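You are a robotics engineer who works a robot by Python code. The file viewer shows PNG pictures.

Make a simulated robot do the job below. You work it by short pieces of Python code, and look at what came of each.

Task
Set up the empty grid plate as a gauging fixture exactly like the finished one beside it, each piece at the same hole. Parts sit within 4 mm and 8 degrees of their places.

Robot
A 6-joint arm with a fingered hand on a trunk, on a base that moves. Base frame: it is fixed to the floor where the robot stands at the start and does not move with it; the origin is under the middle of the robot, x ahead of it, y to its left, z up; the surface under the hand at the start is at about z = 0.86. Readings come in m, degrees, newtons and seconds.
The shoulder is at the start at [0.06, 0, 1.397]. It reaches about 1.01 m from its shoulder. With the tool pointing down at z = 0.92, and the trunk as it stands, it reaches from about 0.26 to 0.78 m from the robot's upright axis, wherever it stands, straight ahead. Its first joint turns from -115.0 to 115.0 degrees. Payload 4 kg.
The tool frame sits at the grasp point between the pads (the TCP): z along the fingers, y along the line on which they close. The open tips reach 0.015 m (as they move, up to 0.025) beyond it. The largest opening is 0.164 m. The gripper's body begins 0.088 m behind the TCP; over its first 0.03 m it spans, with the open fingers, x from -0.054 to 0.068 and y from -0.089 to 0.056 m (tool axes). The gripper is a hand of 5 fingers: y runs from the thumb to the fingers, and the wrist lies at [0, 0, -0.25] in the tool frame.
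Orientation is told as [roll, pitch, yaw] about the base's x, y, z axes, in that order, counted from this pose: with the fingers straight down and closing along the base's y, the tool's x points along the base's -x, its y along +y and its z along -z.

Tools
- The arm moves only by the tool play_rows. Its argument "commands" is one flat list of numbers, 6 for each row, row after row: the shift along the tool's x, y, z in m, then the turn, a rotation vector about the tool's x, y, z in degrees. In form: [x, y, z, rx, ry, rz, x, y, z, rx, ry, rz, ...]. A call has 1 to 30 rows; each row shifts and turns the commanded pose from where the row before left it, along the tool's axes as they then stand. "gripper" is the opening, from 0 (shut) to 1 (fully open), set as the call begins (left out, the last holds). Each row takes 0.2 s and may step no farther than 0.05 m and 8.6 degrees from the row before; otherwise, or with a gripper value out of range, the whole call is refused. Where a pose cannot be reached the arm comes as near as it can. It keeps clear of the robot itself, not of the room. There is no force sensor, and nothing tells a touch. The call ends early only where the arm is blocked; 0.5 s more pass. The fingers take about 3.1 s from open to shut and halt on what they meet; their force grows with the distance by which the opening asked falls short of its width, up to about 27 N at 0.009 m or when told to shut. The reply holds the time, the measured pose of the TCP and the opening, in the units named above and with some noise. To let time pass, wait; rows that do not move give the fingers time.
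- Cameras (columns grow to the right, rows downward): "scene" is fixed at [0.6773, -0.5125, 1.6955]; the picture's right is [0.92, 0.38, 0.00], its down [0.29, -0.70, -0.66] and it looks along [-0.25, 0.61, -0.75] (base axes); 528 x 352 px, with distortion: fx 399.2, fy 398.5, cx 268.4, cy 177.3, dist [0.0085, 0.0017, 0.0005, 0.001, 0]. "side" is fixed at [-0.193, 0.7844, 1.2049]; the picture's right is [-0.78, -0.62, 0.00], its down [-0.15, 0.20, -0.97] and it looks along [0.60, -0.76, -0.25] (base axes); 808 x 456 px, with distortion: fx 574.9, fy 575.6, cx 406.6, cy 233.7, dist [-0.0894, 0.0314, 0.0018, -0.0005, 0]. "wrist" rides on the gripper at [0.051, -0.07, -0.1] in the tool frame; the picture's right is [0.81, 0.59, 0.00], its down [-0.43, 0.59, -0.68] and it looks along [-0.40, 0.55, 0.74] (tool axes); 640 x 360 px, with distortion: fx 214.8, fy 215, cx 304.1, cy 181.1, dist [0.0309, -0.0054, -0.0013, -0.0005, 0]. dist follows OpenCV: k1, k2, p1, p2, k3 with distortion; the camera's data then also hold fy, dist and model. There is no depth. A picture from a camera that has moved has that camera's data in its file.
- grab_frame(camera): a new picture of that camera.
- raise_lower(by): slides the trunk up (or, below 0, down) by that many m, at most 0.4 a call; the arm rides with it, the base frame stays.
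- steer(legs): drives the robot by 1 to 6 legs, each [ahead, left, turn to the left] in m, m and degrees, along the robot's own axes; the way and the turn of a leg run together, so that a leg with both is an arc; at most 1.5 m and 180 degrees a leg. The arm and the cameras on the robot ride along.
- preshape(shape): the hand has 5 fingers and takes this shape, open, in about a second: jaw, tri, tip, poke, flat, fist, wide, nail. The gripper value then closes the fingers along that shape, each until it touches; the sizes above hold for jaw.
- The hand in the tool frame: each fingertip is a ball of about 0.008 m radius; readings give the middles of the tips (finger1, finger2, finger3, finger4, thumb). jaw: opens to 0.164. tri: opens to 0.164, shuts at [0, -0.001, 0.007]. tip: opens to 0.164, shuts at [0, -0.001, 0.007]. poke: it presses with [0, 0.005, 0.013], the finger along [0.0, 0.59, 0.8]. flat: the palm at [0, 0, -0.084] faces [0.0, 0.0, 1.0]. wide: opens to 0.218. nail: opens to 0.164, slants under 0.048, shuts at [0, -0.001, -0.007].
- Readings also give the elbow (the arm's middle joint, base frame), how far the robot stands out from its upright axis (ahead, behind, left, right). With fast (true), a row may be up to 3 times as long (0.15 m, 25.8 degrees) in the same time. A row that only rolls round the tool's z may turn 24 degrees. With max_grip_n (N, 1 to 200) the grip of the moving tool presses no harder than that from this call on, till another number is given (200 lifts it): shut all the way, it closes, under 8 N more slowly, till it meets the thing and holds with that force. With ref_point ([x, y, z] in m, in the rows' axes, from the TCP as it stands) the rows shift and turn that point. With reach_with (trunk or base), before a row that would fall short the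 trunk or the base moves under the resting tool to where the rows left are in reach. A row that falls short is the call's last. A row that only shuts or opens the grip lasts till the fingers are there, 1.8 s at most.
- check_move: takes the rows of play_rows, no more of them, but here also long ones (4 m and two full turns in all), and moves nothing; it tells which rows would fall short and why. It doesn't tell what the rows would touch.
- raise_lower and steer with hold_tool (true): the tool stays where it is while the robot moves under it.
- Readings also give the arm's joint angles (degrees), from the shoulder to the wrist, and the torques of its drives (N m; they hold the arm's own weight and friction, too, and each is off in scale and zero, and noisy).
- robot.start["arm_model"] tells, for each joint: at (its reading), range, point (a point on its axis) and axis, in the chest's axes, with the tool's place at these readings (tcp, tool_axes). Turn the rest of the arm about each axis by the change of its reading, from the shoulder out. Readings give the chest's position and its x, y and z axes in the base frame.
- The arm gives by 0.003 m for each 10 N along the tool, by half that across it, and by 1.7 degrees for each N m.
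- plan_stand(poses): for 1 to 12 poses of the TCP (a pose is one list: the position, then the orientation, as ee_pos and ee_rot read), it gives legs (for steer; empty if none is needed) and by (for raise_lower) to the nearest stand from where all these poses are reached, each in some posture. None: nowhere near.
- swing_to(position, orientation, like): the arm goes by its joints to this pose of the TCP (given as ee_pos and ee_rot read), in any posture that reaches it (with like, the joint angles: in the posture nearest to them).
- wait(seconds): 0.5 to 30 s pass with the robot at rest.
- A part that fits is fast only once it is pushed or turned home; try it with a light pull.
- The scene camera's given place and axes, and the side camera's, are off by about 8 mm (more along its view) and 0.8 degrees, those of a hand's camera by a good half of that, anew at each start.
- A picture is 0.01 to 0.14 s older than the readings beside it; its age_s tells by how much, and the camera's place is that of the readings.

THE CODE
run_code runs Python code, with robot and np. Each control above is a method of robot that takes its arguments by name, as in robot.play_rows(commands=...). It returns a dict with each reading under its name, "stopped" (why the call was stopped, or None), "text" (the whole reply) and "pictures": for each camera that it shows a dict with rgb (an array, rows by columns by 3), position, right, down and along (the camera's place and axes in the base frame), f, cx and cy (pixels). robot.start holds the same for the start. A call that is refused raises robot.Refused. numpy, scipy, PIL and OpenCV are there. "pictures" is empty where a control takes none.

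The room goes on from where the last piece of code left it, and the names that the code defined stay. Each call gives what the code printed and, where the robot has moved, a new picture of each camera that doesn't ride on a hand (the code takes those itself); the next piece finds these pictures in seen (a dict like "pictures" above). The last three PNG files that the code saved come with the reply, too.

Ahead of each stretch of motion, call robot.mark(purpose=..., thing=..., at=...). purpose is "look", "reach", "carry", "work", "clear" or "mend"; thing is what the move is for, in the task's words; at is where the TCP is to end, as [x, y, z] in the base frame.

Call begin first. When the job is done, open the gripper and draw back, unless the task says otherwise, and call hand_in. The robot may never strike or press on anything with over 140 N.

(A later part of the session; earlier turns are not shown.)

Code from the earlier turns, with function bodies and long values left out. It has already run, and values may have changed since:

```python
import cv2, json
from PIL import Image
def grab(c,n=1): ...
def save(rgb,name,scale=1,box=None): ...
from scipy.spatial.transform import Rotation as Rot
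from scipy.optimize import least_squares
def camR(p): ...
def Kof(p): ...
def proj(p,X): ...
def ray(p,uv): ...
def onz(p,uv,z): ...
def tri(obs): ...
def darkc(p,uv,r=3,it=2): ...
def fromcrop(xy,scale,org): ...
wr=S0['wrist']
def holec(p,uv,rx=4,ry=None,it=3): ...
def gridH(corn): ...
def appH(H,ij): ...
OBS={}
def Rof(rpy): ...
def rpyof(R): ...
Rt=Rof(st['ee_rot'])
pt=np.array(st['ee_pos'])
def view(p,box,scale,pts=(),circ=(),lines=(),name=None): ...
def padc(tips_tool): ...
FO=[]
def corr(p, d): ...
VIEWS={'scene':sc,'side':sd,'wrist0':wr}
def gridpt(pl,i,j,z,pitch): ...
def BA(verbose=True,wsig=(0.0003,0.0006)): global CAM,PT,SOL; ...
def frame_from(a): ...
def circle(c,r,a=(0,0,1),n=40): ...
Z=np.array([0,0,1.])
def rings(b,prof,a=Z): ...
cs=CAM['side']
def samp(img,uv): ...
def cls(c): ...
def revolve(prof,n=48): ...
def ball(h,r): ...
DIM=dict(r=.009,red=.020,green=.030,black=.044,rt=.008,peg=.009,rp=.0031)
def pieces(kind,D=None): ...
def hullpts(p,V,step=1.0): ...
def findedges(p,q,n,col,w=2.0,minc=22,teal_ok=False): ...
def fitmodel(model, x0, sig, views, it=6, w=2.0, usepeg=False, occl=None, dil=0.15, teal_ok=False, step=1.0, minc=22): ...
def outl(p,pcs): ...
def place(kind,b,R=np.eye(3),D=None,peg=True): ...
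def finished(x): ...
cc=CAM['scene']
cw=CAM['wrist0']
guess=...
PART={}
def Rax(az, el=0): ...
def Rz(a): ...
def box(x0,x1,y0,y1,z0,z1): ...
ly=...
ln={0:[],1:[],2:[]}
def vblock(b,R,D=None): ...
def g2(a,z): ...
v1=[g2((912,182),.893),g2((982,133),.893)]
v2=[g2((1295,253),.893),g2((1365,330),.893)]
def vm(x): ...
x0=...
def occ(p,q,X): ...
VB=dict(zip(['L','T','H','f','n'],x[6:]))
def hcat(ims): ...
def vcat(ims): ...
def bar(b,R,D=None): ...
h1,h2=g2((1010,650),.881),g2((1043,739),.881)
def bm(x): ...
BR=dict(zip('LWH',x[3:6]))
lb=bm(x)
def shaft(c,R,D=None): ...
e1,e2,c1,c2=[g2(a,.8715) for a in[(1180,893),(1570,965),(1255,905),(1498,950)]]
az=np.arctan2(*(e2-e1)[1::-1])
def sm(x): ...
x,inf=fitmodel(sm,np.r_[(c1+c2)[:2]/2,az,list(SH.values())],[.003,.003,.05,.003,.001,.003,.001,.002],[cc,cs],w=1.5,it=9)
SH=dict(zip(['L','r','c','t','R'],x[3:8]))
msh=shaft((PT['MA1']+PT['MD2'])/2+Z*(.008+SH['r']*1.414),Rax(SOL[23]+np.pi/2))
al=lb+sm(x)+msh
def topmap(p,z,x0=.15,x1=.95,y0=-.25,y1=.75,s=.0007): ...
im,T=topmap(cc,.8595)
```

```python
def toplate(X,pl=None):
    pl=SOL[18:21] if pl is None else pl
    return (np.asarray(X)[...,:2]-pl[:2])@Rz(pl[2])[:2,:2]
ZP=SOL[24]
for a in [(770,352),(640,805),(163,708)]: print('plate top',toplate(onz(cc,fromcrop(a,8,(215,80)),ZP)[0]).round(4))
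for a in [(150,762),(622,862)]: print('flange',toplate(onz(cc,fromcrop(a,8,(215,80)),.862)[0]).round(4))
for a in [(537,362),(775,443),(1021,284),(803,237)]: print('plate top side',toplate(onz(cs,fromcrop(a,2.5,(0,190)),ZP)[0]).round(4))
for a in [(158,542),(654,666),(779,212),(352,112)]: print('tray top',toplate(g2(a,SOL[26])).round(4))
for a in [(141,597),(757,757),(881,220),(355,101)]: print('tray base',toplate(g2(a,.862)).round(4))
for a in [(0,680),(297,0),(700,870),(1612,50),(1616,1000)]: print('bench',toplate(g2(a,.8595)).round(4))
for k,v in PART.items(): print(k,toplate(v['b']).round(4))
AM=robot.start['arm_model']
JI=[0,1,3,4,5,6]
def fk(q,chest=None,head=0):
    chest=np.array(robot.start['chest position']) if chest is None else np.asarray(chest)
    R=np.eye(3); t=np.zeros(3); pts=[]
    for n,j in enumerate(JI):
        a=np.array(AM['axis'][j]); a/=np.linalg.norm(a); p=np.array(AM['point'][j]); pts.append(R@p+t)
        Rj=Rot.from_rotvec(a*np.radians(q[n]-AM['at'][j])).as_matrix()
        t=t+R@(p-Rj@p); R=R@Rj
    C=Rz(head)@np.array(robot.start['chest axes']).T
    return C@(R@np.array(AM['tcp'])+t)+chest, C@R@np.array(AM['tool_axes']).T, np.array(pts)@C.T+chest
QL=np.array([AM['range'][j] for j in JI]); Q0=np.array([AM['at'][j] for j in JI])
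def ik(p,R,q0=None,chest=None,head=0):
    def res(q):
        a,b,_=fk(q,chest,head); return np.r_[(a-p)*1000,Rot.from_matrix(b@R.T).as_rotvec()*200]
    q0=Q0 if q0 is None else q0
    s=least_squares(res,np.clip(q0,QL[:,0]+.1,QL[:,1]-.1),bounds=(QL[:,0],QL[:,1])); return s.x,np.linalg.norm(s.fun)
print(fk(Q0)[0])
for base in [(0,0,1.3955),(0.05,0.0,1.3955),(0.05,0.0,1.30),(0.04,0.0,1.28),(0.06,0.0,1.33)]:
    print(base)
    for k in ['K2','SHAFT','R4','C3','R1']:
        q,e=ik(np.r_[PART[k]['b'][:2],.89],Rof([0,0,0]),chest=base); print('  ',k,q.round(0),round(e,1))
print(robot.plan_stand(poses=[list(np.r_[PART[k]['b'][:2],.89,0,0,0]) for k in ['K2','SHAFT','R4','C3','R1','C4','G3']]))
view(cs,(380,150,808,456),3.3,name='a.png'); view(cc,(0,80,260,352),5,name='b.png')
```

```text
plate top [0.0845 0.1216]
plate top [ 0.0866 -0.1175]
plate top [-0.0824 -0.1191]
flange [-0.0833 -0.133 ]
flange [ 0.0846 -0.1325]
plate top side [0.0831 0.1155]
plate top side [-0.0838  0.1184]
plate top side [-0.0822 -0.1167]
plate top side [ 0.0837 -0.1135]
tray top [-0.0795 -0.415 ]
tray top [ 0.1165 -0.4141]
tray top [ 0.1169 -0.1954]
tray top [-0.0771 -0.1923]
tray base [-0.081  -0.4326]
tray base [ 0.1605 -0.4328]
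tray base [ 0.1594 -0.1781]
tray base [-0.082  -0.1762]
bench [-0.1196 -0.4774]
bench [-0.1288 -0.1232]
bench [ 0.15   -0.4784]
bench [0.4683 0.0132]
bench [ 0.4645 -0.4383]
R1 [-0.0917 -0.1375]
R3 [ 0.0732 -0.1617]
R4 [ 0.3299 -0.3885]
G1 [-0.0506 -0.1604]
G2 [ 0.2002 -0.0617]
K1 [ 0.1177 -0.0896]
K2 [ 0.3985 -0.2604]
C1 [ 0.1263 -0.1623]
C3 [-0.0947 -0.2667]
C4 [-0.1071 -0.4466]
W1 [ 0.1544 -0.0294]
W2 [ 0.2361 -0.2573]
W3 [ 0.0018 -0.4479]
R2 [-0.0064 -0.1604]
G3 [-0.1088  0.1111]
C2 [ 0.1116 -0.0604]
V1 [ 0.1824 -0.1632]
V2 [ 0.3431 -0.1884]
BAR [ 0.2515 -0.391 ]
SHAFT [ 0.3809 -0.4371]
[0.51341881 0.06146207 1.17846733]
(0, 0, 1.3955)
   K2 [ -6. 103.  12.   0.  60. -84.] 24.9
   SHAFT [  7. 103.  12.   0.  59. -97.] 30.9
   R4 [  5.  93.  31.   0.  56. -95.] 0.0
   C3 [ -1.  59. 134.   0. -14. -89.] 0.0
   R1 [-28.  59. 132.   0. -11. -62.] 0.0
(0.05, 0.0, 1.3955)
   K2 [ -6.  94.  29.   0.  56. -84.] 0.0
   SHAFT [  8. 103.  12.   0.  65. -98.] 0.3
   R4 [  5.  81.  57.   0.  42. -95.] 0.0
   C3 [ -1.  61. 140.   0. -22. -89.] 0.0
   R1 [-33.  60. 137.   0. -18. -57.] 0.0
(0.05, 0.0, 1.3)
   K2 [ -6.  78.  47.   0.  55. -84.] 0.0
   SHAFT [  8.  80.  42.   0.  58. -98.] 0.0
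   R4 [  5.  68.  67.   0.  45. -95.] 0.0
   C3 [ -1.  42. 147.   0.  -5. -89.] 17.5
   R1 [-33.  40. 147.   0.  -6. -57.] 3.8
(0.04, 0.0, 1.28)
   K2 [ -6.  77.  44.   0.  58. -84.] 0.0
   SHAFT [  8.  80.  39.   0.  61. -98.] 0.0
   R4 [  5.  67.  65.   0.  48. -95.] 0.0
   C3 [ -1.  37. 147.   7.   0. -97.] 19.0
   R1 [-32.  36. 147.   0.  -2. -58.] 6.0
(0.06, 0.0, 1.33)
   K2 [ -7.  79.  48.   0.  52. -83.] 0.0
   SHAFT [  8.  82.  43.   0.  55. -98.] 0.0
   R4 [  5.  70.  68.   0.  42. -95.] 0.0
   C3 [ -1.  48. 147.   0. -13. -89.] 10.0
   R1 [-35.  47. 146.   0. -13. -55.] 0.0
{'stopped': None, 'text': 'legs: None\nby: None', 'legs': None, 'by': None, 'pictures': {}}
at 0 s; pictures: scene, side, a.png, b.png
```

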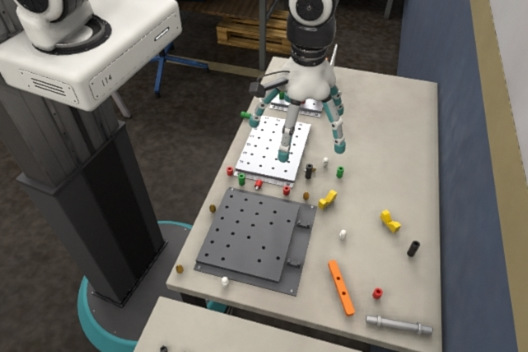

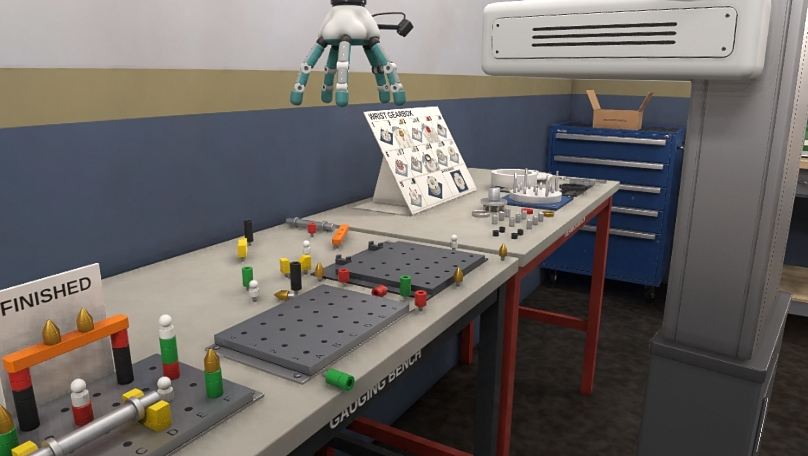

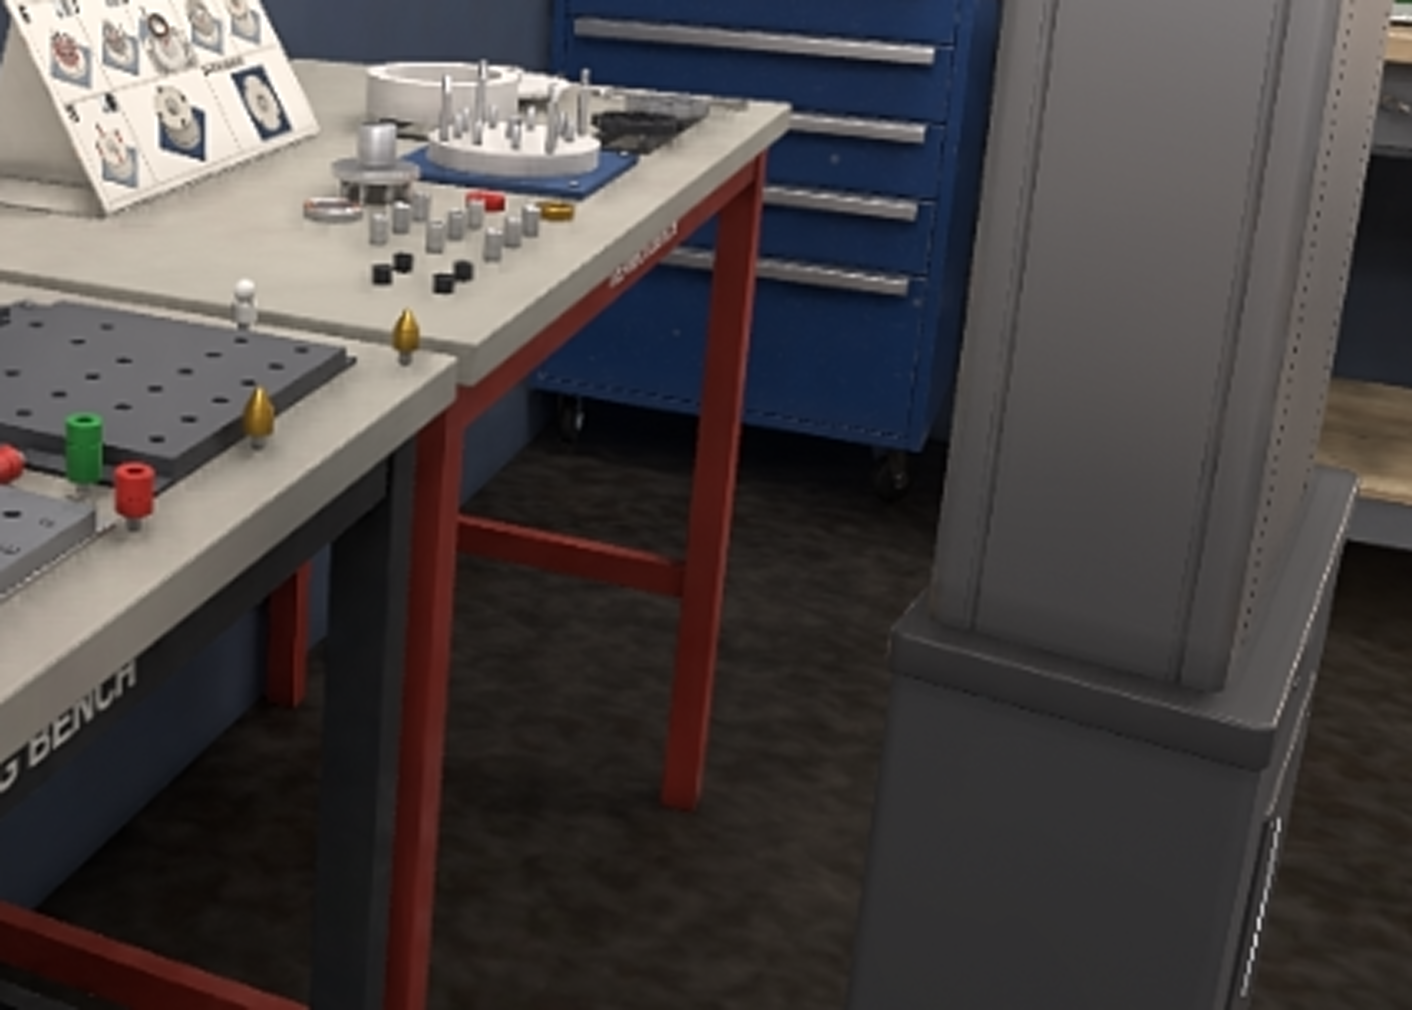

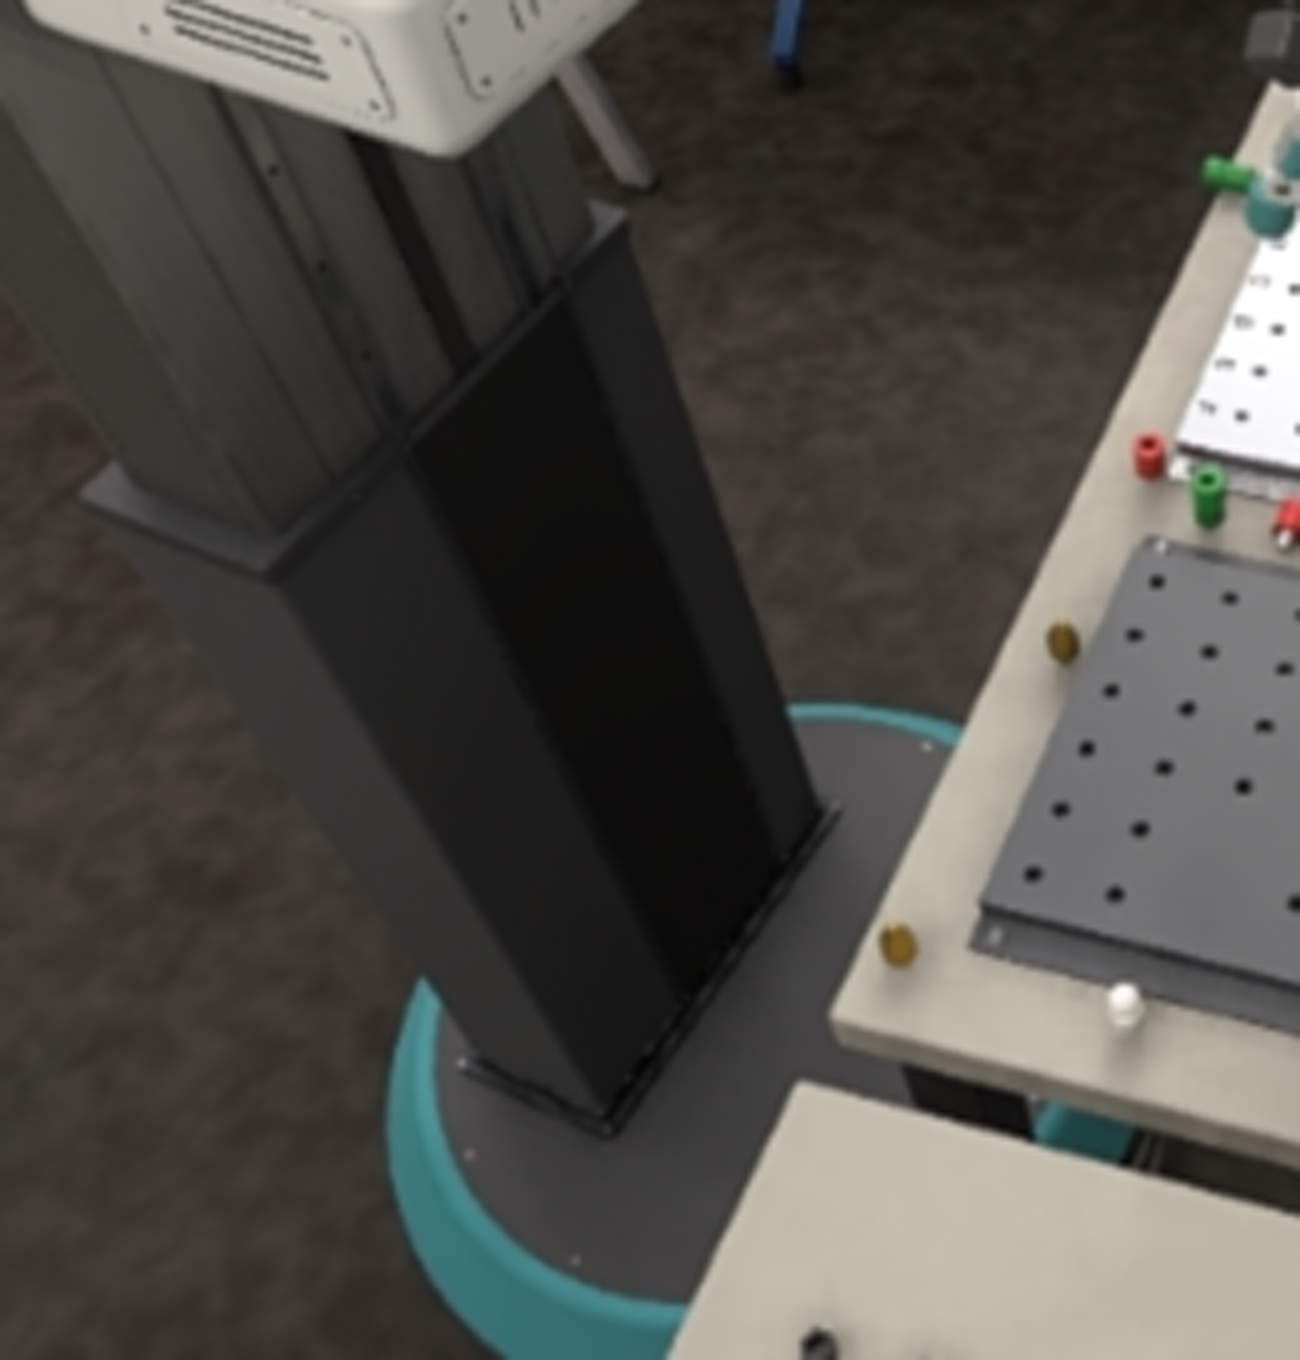

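```python
for base in [(0,0,1.30),(0,0,1.26),(0,0,1.22)]:
    print(base)
    for k in ['K2','SHAFT','V2','R4','C3','R1']:
        q,e=ik(np.r_[PART[k]['b'][:2],.89],Rof([0,0,0]),chest=base); print('  ',k,q.round(0),round(e,1))
def delta(p0,R0_,p1,R1):
    return list(R0_.T@(np.asarray(p1)-p0))+list(np.degrees(Rot.from_matrix(R0_.T@R1).as_rotvec()))
for k in ['K2','SHAFT','V2','R4']:
    print(k,robot.check_move(commands=delta(pt,Rt,np.r_[PART[k]['b'][:2],.89],Rof([0,0,0])))['text'])
```

```text
(0, 0, 1.3)
   K2 [ -6.  96.  12.   0.  71. -84.] 8.2
   SHAFT [  7.  96.  12.   0.  69. -97.] 14.2
   V2 [-12.  76.  49.   0.  54. -78.] 0.0
   R4 [  5.  77.  48.   0.  55. -95.] 0.0
   C3 [ -1.  40. 144.   0.  -4. -89.] 0.0
   R1 [-28.  40. 142.   0.  -2. -62.] 0.0
(0, 0, 1.26)
   K2 [ -6.  93.  12.   0.  75. -84.] 3.5
   SHAFT [  7.  93.  12.   0.  73. -97.] 9.5
   V2 [-12.  71.  53.   0.  56. -78.] 0.0
   R4 [  5.  72.  52.   0.  56. -95.] 0.0
   C3 [ -1.  31. 147.  -0.   2. -89.] 1.5
   R1 [-28.  31. 145.  -0.   4. -62.] 0.0
(0, 0, 1.22)
   K2 [ -6.  90.  12.   0.  78. -84.] 0.2
   SHAFT [  7.  90.  12.   0.  77. -97.] 6.2
   V2 [-12.  67.  55.   0.  58. -78.] 0.0
   R4 [  5.  68.  54.   0.  58. -95.] 0.0
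   C3 [ -1.  23. 147.  -0.  12. -89.] 10.5
   R1 [-28.  23. 147.  -0.  10. -62.] 0.0
K2 would fall short: row 1 (row 1: the arm is stretched; short by 0.04 m and 0.0 degrees; the last pose is in reach with the trunk moved by -0.15 m; with reach_with the robot looks for a place from which the rows are in reach)
fingertips at the last pose, as now bent (base frame): [[0.725, 0.048, 0.884], [0.757, 0.149, 0.884], [0.863, 0.149, 0.884], [0.895, 0.048, 0.884], [0.81, -0.014, 0.884]]
SHAFT would fall short: row 1 (row 1: the arm is stretched; short by 0.052 m and 0.0 degrees; no clear posture reaches the last pose from here; it does with the base 0.1 m ahead and 0.0 to the left and the trunk moved by -0.15; it does with the tool turned by [0.0, -30.0, 0.0] degrees about the base axes; with reach_with the robot looks for a place from which the rows are in reach)
fingertips at the last pose, as now bent (base frame): [[0.733, -0.13, 0.884], [0.765, -0.029, 0.884], [0.871, -0.029, 0.884], [0.903, -0.13, 0.884], [0.818, -0.192, 0.884]]
V2 every row is in reach
fingertips at the last pose, as now bent (base frame): [[0.66, 0.111, 0.883], [0.692, 0.212, 0.883], [0.798, 0.212, 0.884], [0.83, 0.111, 0.884], [0.745, 0.049, 0.884]]
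R4 every row is in reach
fingertips at the last pose, as now bent (base frame): [[0.675, -0.089, 0.883], [0.707, 0.012, 0.883], [0.813, 0.012, 0.884], [0.845, -0.089, 0.884], [0.76, -0.151, 0.884]]
at 0 s; pictures: scene, side
```

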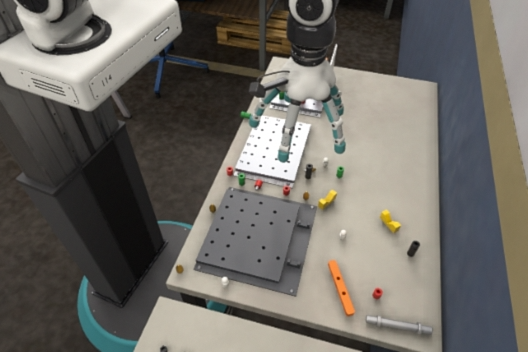

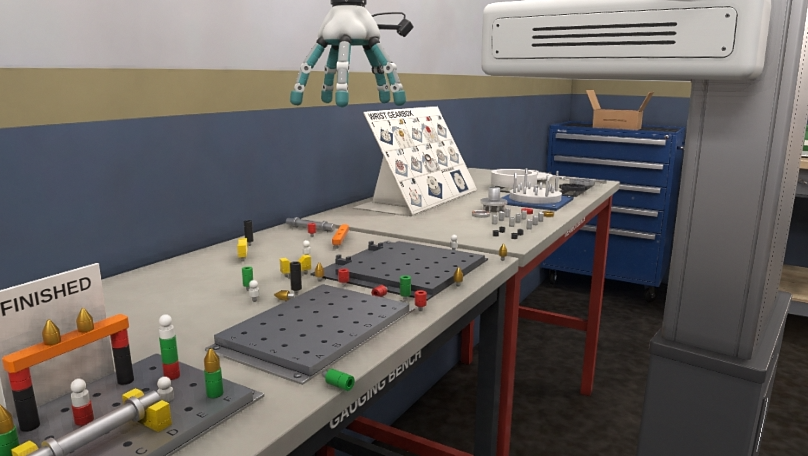

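```python
from scipy.spatial.transform import Slerp
MOUNT_P=np.array([0.051,-0.070,-0.100]); MOUNT_R=camR(wr)@Rof([0,0.05,0])
LOG=[]
class St: pass
S=St(); S.r=robot.start; S.p=pt.copy(); S.R=Rt.copy(); S.cp=pt.copy(); S.cR=Rt.copy(); S.g=1.0
def orth(R):
    U,_,Vt=np.linalg.svd(R); return U@Vt
def update(r):
    S.r=r; w=robot.grab_frame(camera='wrist')['pictures']['wrist']
    S.R=orth(camR(w).T@MOUNT_R); S.p=np.array(w['position'])-S.R@MOUNT_P
    S.tips=np.array(r['fingertips'])
    LOG.append(dict(t=r['clock'],ee=np.array(r['ee_pos']),rot=np.array(r['ee_rot']),wp=np.array(w['position']),wR=camR(w),cp=S.cp.copy(),cR=S.cR.copy(),tips=S.tips,q=r['joint angles'],tq=r['joint torques'],gap=r['finger_gap'],g=S.g))
def show():
    r=S.r; print('t',r['clock'],'stopped',r['stopped'],'| p',S.p.round(4),'rpy',rpyof(S.R).round(2),'| ee',r['ee_pos'],r['ee_rot'],'| cmd-p',((S.cp-S.p)*1000).round(1),'gap',r['finger_gap'])
    print('   tips r',(np.linalg.norm(S.tips[:,:2],axis=1)*1000).round(1),'z',(S.tips[:,2]*1000).round(1),'q',r['joint angles'],'tq',r['joint torques'],'chest',r['chest position'])
def path(p0,R0_,wps,v=0.04,acc=0.012,blend=0.03,vend=None,minrows=0):
    # wps: list of (p,R); polyline with rounded corners, eased speed
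    Ps=[np.asarray(p0,float)]+[np.asarray(w[0],float) for w in wps]; Rs=[R0_]+[w[1] for w in wps]
    n=len(Ps)-1; sl=Slerp(np.arange(n+1),Rot.from_matrix(np.array(Rs)))
    def seglen(i):
        rv=np.degrees(Rot.from_matrix(Rs[i].T@Rs[i+1]).as_rotvec())
        return max(np.linalg.norm(Ps[i+1]-Ps[i]),np.linalg.norm(rv)/7.8*v,1e-6)
    Ls=np.array([seglen(i) for i in range(n)]); cum=np.r_[0,np.cumsum(Ls)]
    def lin(s):
        u=np.interp(s,cum,np.arange(n+1)); return np.array([np.interp(u,np.arange(n+1),np.array(Ps)[:,k]) for k in range(3)]),u
    def at(s):
        for i in range(1,n):
            b=min(blend,Ls[i-1]*.5,Ls[i]*.5)
            if abs(s-cum[i])<b:
                t=(s-cum[i]+b)/(2*b); A,ua=lin(cum[i]-b); B,ub=lin(cum[i]+b)
                return (1-t)**2*A+2*t*(1-t)*Ps[i]+t*t*B,(1-t)**2*ua+2*t*(1-t)*i+t*t*ub
        return lin(s)
    T=cum[-1]; N=max(1,minrows)
    while True:
        k=np.arange(1,N+1); st_=np.minimum(v,np.minimum(k*acc,(N+1-k)*acc if vend is None else vend+(N-k)*acc*0.7))
        if st_.sum()>=T: break
        N+=1
    ss=np.cumsum(st_)*T/st_.sum(); out=[]
    for s in ss:
        p,u=at(min(s,T)); out.append((p,sl(min(u,n)).as_matrix()))
    return out
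def rows_of(p0,R0_,poses):
    rows=[]
    for p,R in poses: rows+=delta(p0,R0_,p,R); p0,R0_=p,R
    return [float(a) for a in rows]
def play(rows,grip=None,**kw):
    assert len(rows)<=180
    if grip is not None: kw['gripper']=float(grip); S.g=grip
    r=robot.play_rows(commands=rows,**kw)
    for a in np.reshape(rows,(-1,6)):
        S.cp=S.cp+S.cR@a[:3]; S.cR=S.cR@Rot.from_rotvec(np.radians(a[3:])).as_matrix()
    update(r); return r
def go(wps,grip=None,v=0.04,acc=0.012,blend=0.03,vend=None,minrows=0,quiet=False,**kw):
    poses=path(S.p,S.R,wps,v,acc,blend,vend,minrows); rows=rows_of(S.p,S.R,poses)
    for i in range(0,len(rows),180):
        r=play(rows[i:i+180],grip,**kw)
        if r['stopped']: break
    if not quiet: show()
    return r
def gval(gap): return gap/0.164
YP=np.degrees(SOL[20])
def Ry_(yaw): return Rof([0,0,yaw])
tgt=np.r_[PART['R3']['b'][:2],0.926]
robot.mark(purpose='reach',thing='red standoff for hole C3',at=[float(a) for a in np.r_[tgt[:2],0.886]])
go([(tgt+[0,0,.07],Ry_(44)),(tgt,Ry_(44))],grip=gval(.027),v=0.03,minrows=14,vend=.005)
print(S.r['text'])
W={c:grab(c,10) for c in ['scene','side','wrist']}
save(W['wrist']['rgb'],'a.png',2.4); save(W['side']['rgb'],'b.png',5,(220,90,500,340)); save(W['scene']['rgb'],'c.png',8,(230,40,380,200))
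```

```text
t 3.9 stopped None | p [0.4744 0.1268 0.9273] rpy [-0.19 -0.06 43.75] | ee [0.4748, 0.1272, 0.9263] [-0.2, -0.1, 43.8] | cmd-p [ 0.6  2.8 -1.3] gap 0.0269
   tips r [22.2 21.4 21.9 21.1 21.9] z [5.2 7.4 7.4 6.5 6.2] q [-17.0, 55.3, 0.0, 113.2, -0.4, 11.1, -116.3] tq [0.5, -26.27, -0.42, -3.56, -0.31, 0.05, -0.01] chest [0.0027, 0.0017, 1.3966]
clock: 3.9
ee_pos: [0.4748, 0.1272, 0.9263]
ee_rot: [-0.2, -0.1, 43.8]
finger_gap: 0.0269
shape: jaw
fingertips: [[0.0208, -0.0077, 0.0052], [0.0136, 0.0165, 0.0074], [-0.0131, 0.0175, 0.0074], [-0.0198, -0.0074, 0.0065], [0.0005, -0.0219, 0.0062]]
joint angles: [-17.0, 55.3, 0.0, 113.2, -0.4, 11.1, -116.3]
joint torques: [0.5, -26.27, -0.42, -3.56, -0.31, 0.05, -0.01]
elbow: [0.357, 0.0924, 1.5658]
joints allow a turn about the tool's z of: [290.0, -50.0]
trunk travel left (down, up): [-0.925, 0.065]
robot x, y, heading: [0.0007, 0.0002, 0.0]
stands out: [0.537, 0.308, 0.308, 0.308]
chest position: [0.0027, 0.0017, 1.3966]
chest axes: [[1.0, 0.0, -0.0016], [0.0, 1.0, -0.0015], [0.0016, 0.0015, 1.0]]
at 4 s; pictures: scene, side, a.png, b.png, c.png
```

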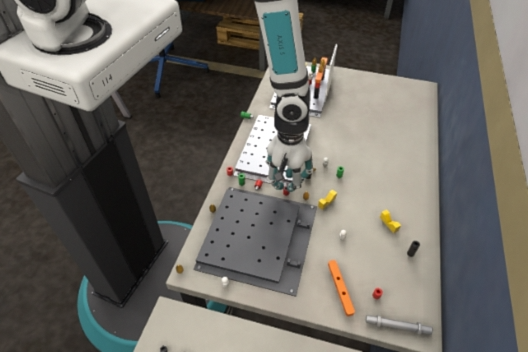

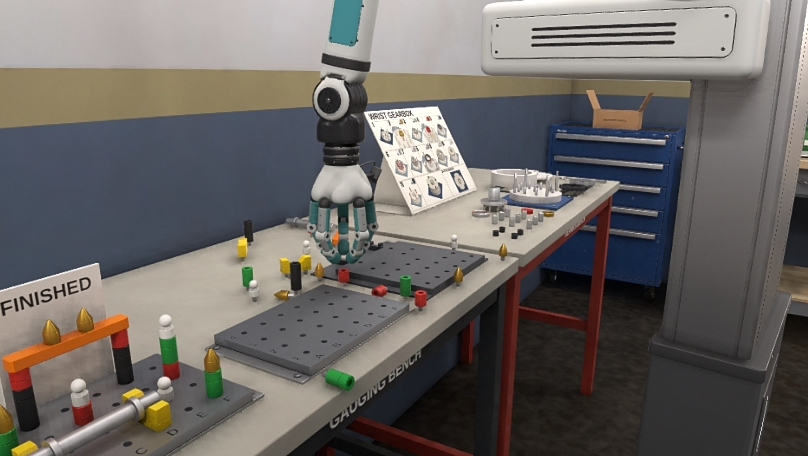

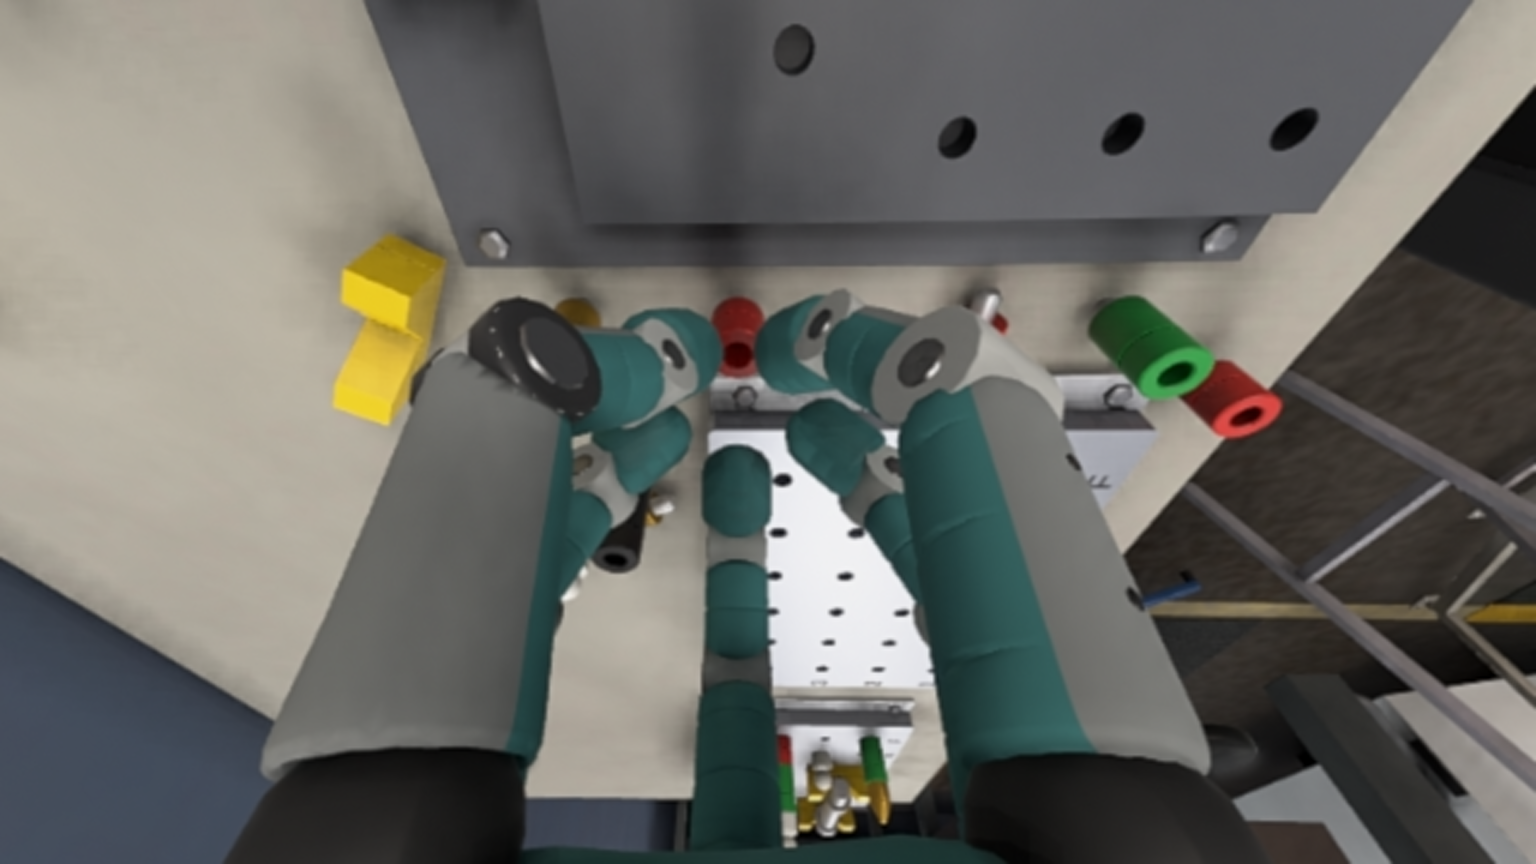

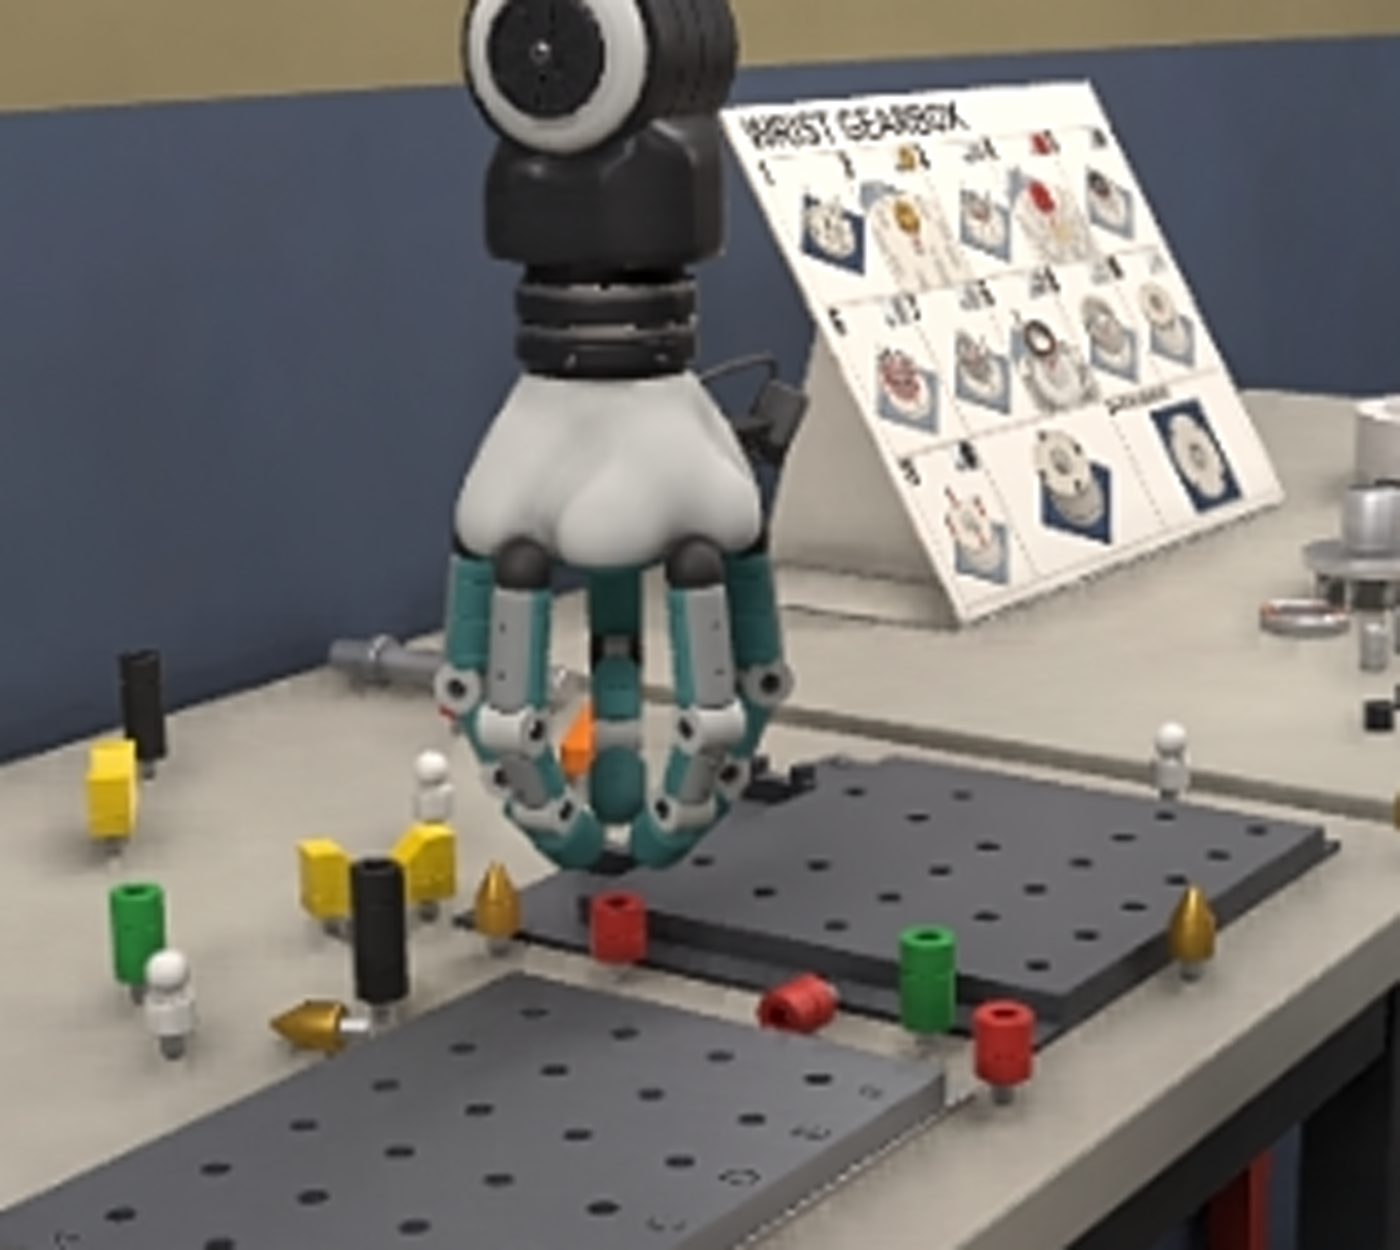

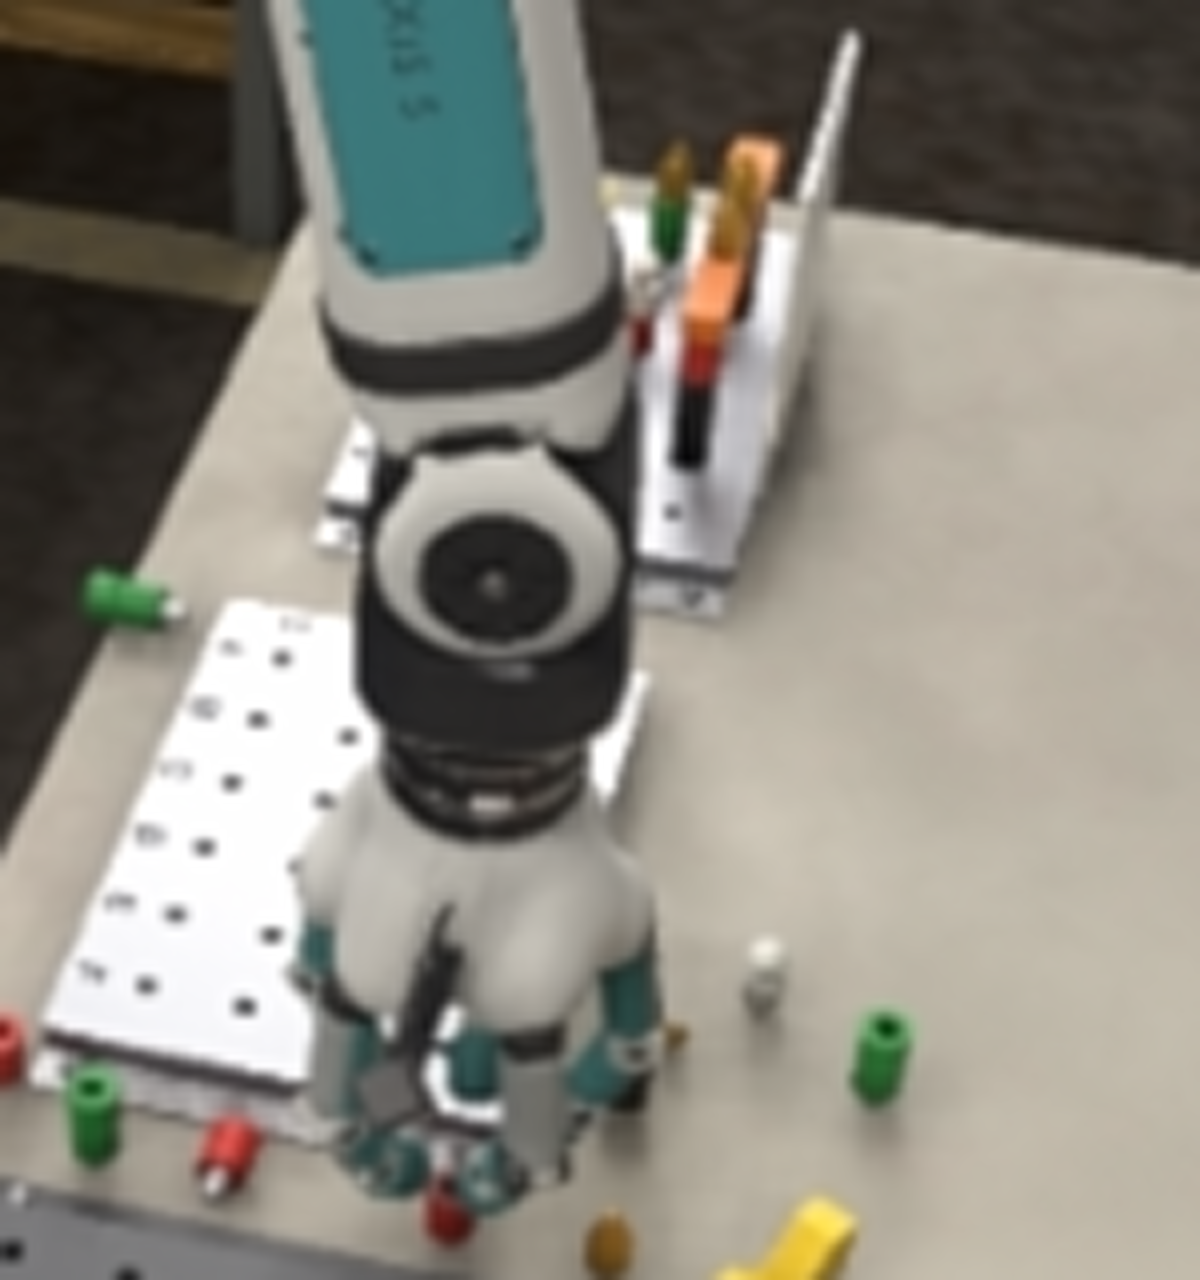

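```python
RH=0.0037
def wcam(w): return corr(w,SOL[12:18])
def holefit(p,X,r=None,it=4,shift=(0,0),a=Z):
    r=r or RH; ring=circle(X,r,a,32)[:-1]; c0=proj(p,X)[0]; uv=proj(p,ring)
    H,Wd=p['rgb'].shape[:2]
    if (X-p['position'])@p['along']<0.02 or uv[:,0].min()<4 or uv[:,1].min()<4 or uv[:,0].max()>Wd-5 or uv[:,1].max()>H-5: return None
    t=np.roll(uv,-1,0)-np.roll(uv,1,0); n=np.c_[t[:,1],-t[:,0]]; n/=np.linalg.norm(n,axis=1)[:,None]; n*=np.sign(((uv-c0)*n).sum(1))[:,None]
    minor=np.linalg.norm(uv-c0,axis=1).min(); d=np.array(shift,float); dl=0; img=np.asarray(p['rgb'],np.float32)
    w=min(1.6,max(.6,minor-.5))
    for k in range(it):
        q=uv+d+dl*n; e,ok=findedges(p,q,n,'any',w,12)
        ci=samp(img,q-n*(w+.3)); co=samp(img,q+n*(w+.5)); ok&=(ci.mean(1)<co.mean(1))&~cls(ci)['teal']
        if ok.sum()<24: return None
        A=np.c_[n,np.ones(len(n))][ok]; s=np.linalg.lstsq(A,e[ok],rcond=None)[0]; d+=s[:2]; dl+=s[2]
    rms=np.sqrt(np.mean((A@s-e[ok])**2))
    if rms>.3 or abs(dl)>1.0 or np.ptp(co[ok].mean(1))>0.45*np.median(co[ok].mean(1)): return None
    return c0+d,dl,rms,minor
def findholes(p,keys=None,maxd=3.5,minsize=1.1):
    o={}
    for k,X in PT.items():
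        if k[0]=='X' or (keys is not None and k not in keys): continue
        u0=proj(p,X)[0]; h=holefit(p,X)
        if h is None and (X-p['position'])@p['along']>0.02 and 8<u0[0]<p['rgb'].shape[1]-8 and 8<u0[1]<p['rgb'].shape[0]-8:
            u,q=holec(p,u0,5)
            if u is not None and q>1.5: h=holefit(p,X,shift=u-u0)
        if h is not None and np.linalg.norm(h[0]-u0)<maxd and h[3]>minsize: o[k]=h
    return o
w1=wcam(W['wrist']); hs=findholes(w1,maxd=8)
for k,h in hs.items(): print(k,(h[0]-proj(w1,PT[k])[0]).round(2),np.round(h[1:],2))
tipsw=S.tips@S.R.T+S.p
view(w1,(190,0,570,300),4,lines=[circle(X,RH) for k,X in PT.items() if (X-w1['position'])@w1['along']>0.03]+outl(w1,place('red',PART['R3']['b'])),circ=[(t,.008) for t in tipsw],name='a.png')
cs1=corr(W['side'],SOL[6:12]); view(cs1,(295,150,395,290),9,circ=[(t,.008) for t in tipsw],name='b.png')
```

```text
PB2 [ 0.17 -0.69] [0.02 0.07 1.17]
PB3 [ 0.09 -0.75] [-0.03  0.05  1.2 ]
PC3 [ 0.21 -0.77] [0.04 0.04 1.4 ]
PD3 [ 0.23 -0.73] [-0.06  0.05  1.64]
PE4 [ 0.41 -1.  ] [-0.09  0.07  2.  ]
at 4 s; pictures: a.png, b.png
```

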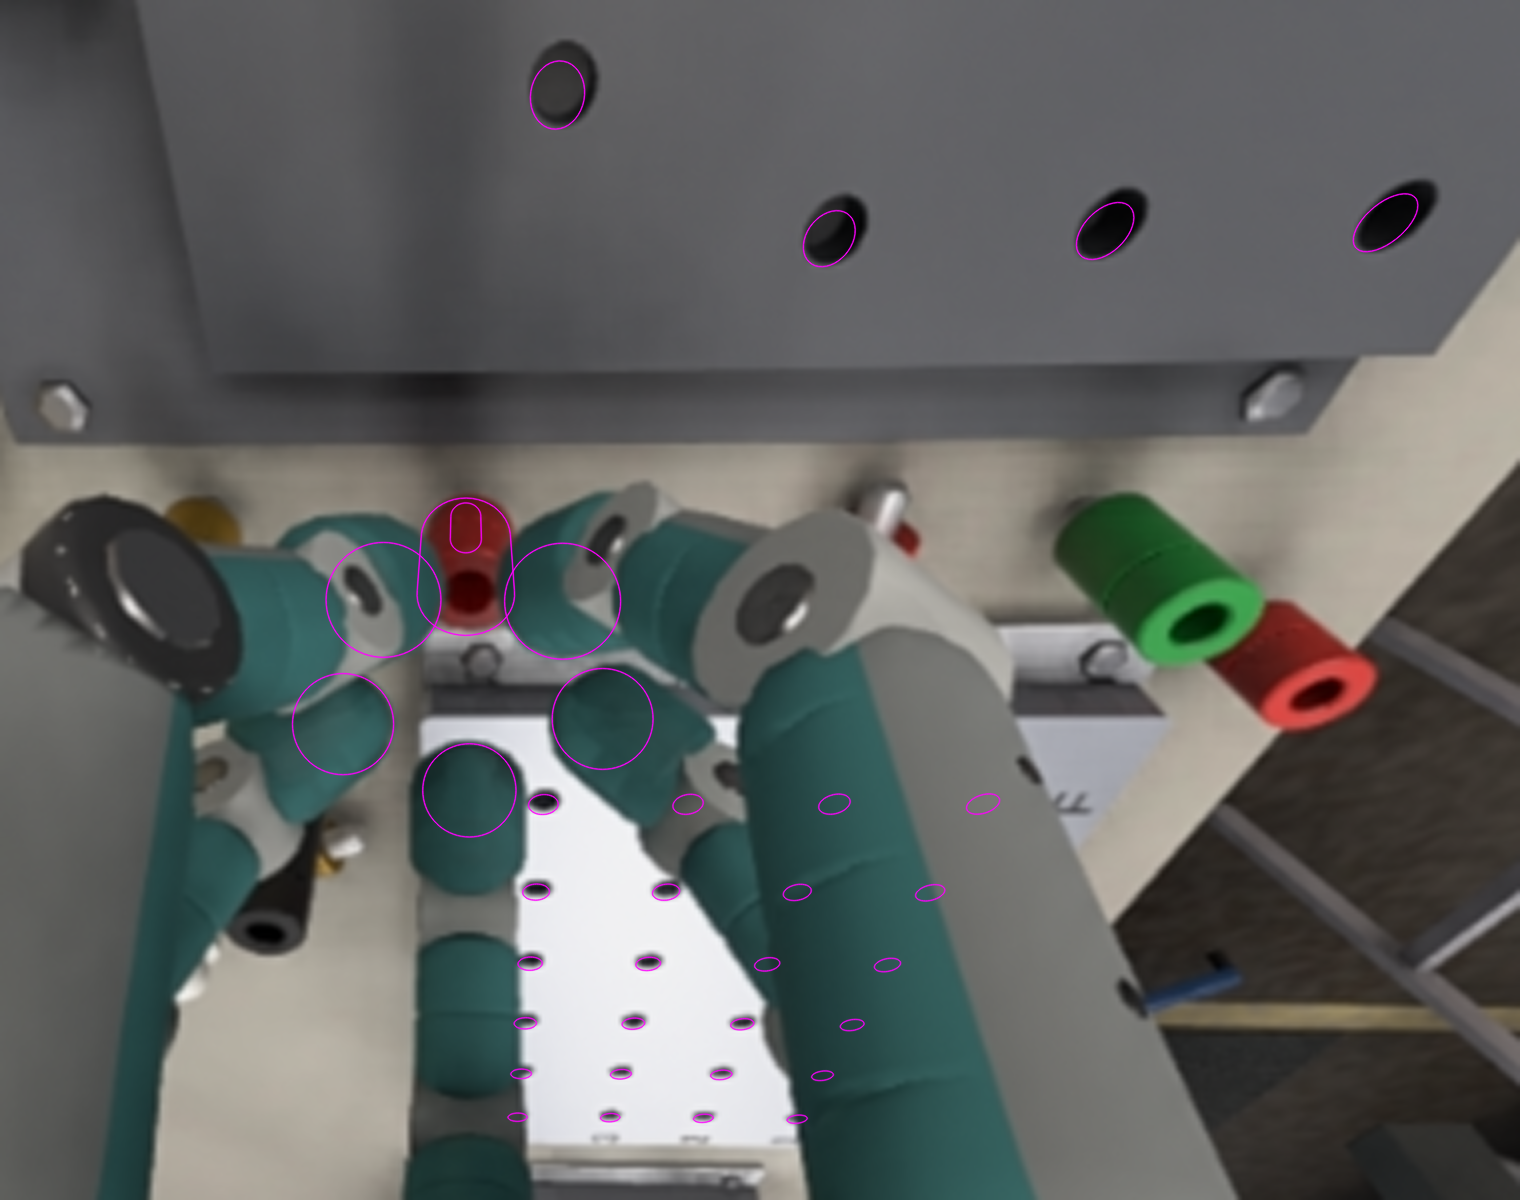

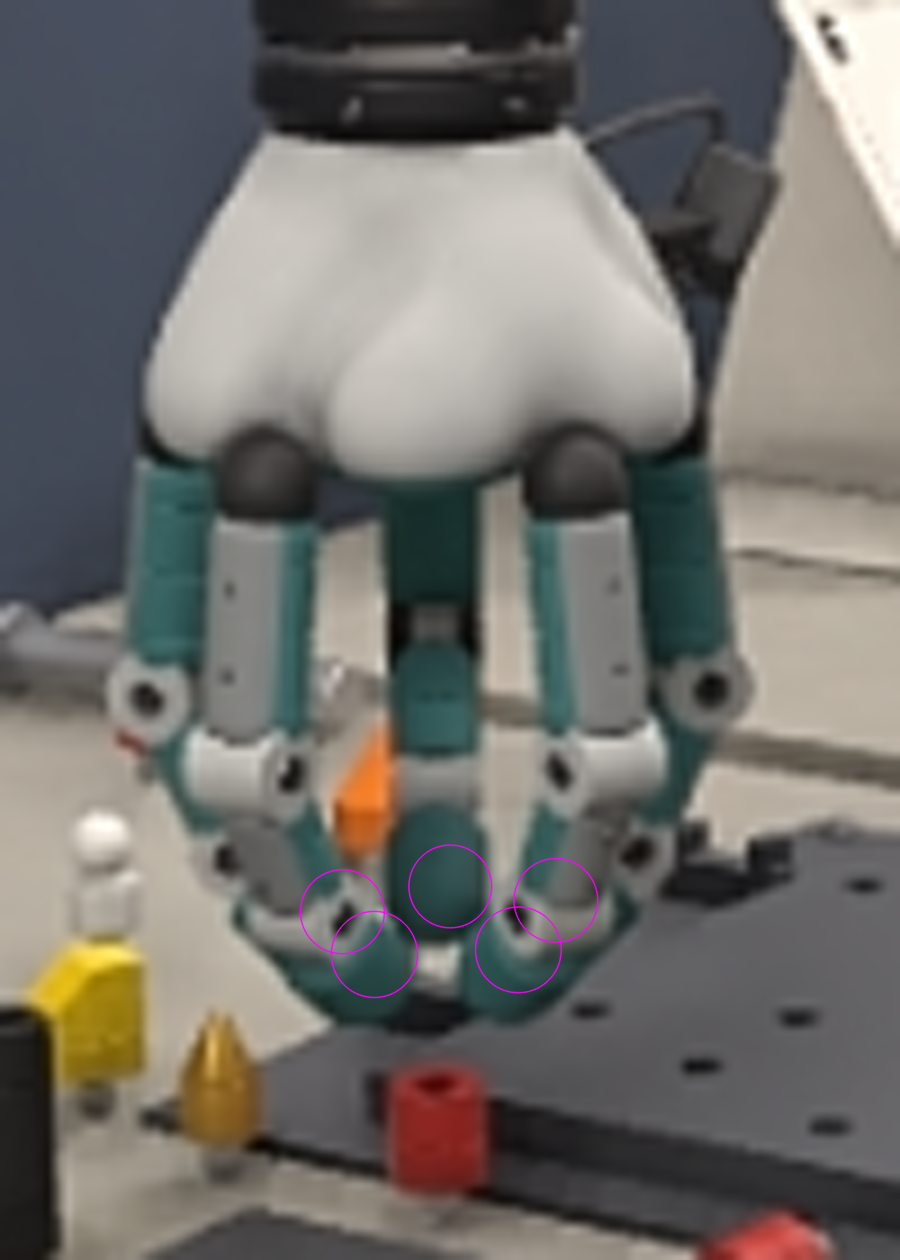

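```python
RTRAY=0.0046
def findholes(p,keys=None,maxd=3.5,minsize=1.0):
    o={}
    for k,X in PT.items():
        if k[0]=='X' or (keys is not None and k not in keys): continue
        r=RTRAY if k[0]=='T' else RH
        if (X-p['position'])@p['along']<0.02: continue
        u0=proj(p,X)[0]
        if not(6<u0[0]<p['rgb'].shape[1]-6 and 6<u0[1]<p['rgb'].shape[0]-6): continue
        h=holefit(p,X,r)
        if h is None:
            rad=int(np.linalg.norm(proj(p,circle(X,r))-u0,axis=1).max()+4); u,q=holec(p,u0,rad)
            if u is not None and q>1.2: h=holefit(p,X,r,shift=u-u0)
        if h is not None and np.linalg.norm(h[0]-u0)<maxd and h[3]>minsize: o[k]=h
    return o
hs=findholes(w1,maxd=8)
for k,h in hs.items(): print(k,(h[0]-proj(w1,PT[k])[0]).round(2),np.round(h[1:],2))
VIEWS['wrist1']=W['wrist']; OBS['wrist1']={k:h[0] for k,h in hs.items()}
for k,v in {'PF4':(544,801),'PA3':(610,1115),'PA2':(704,1116),'PC2':(743,1022)}.items():
    if k not in OBS['wrist1']: OBS['wrist1'][k]=holec(W['wrist'],fromcrop(v,4,(190,0)),4 if k=='PF4' else 3,3 if k=='PF4' else 2)[0]
# extra holes now visible in the scene camera
cc1=corr(W['scene'],SOL[0:6])
u,q=holec(cc1,proj(cc1,PT['MF4'])[0],3); OBS['scene']['MF4']=u
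FO=[(c,X,u,1.2) for c,X,u,s in FO]
BA()
w1=CAM['wrist1']; cs1=corr(W['side'],SOL[6:12]); cc1=corr(W['scene'],SOL[0:6])
x,inf=fitmodel(lambda x:place('red',x),PART['R3']['b'],[.003]*3,[cc1,cs1,w1],w=1.5,step=.7); print(x,inf['n'],inf['med'])
print('in tool',((x-S.p)@S.R*1000).round(1))
a=view(w1,(230,110,390,240),7,lines=outl(w1,place('red',x)),circ=[(t,.008) for t in tipsw])
b=view(cs1,(305,210,385,290),9,circ=[(t,.008) for t in tipsw],lines=outl(cs1,place('red',x)))
Image.fromarray(hcat([a,b])).save('a.png')
```

```text
PB2 [ 0.17 -0.69] [0.02 0.07 1.17]
PB3 [ 0.09 -0.75] [-0.03  0.05  1.2 ]
PC3 [ 0.21 -0.77] [0.04 0.04 1.4 ]
PD3 [ 0.23 -0.73] [-0.06  0.05  1.64]
PE4 [ 0.41 -1.  ] [-0.09  0.07  2.  ]
T0 [ 2.65 -1.63] [-0.19  0.06  5.93]
T6 [ 1.63 -1.76] [-0.22  0.07  6.4 ]
T12 [ 1.54 -2.12] [-0.14  0.06  6.91]
T16 [ 1.43 -2.76] [0.1  0.12 8.33]
scene [ 12.5  -5.6   2.1  -3.8   1.3 -14.7] side [-7.9  2.3 -5.8 -9.1 -1.4 -5.5] 
wrist [-2.82 -4.46  4.32 -0.98 -7.06 -0.36] [0.76 0.81 1.03 1.1  3.17 3.59]
plate [0.381  0.2776 0.1419] [1.25 1.08 4.38] model [0.3571 0.5879 0.1392] z,pitch,ztray [0.87551 0.03607 0.87483] [1.16 0.09 1.14]
scene 38 rms 0.44 max 3.76 MF4
side 51 rms 0.087 max 0.42 MC1
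wrist0 16 rms 0.04 max 0.08 PC3
wrist1 13 rms 0.05 max 0.13 PE4
[('side', [-0.3, 0.3]), ('side', [-0.2, 0.2]), ('side', [-0.6, 0.1]), ('side', [-0.1, 0.3]), ('side', [-0.3, 0.1]), ('scene', [-0.9, -0.1]), ('scene', [-1.0, -0.3]), ('scene', [-1.0, -0.5])]
[0.4759603  0.12834476 0.86951099] [20, 65, 72] 0.09833689701555803
in tool [-2.1  0.3 57.8]
at 4 s; pictures: a.png
```

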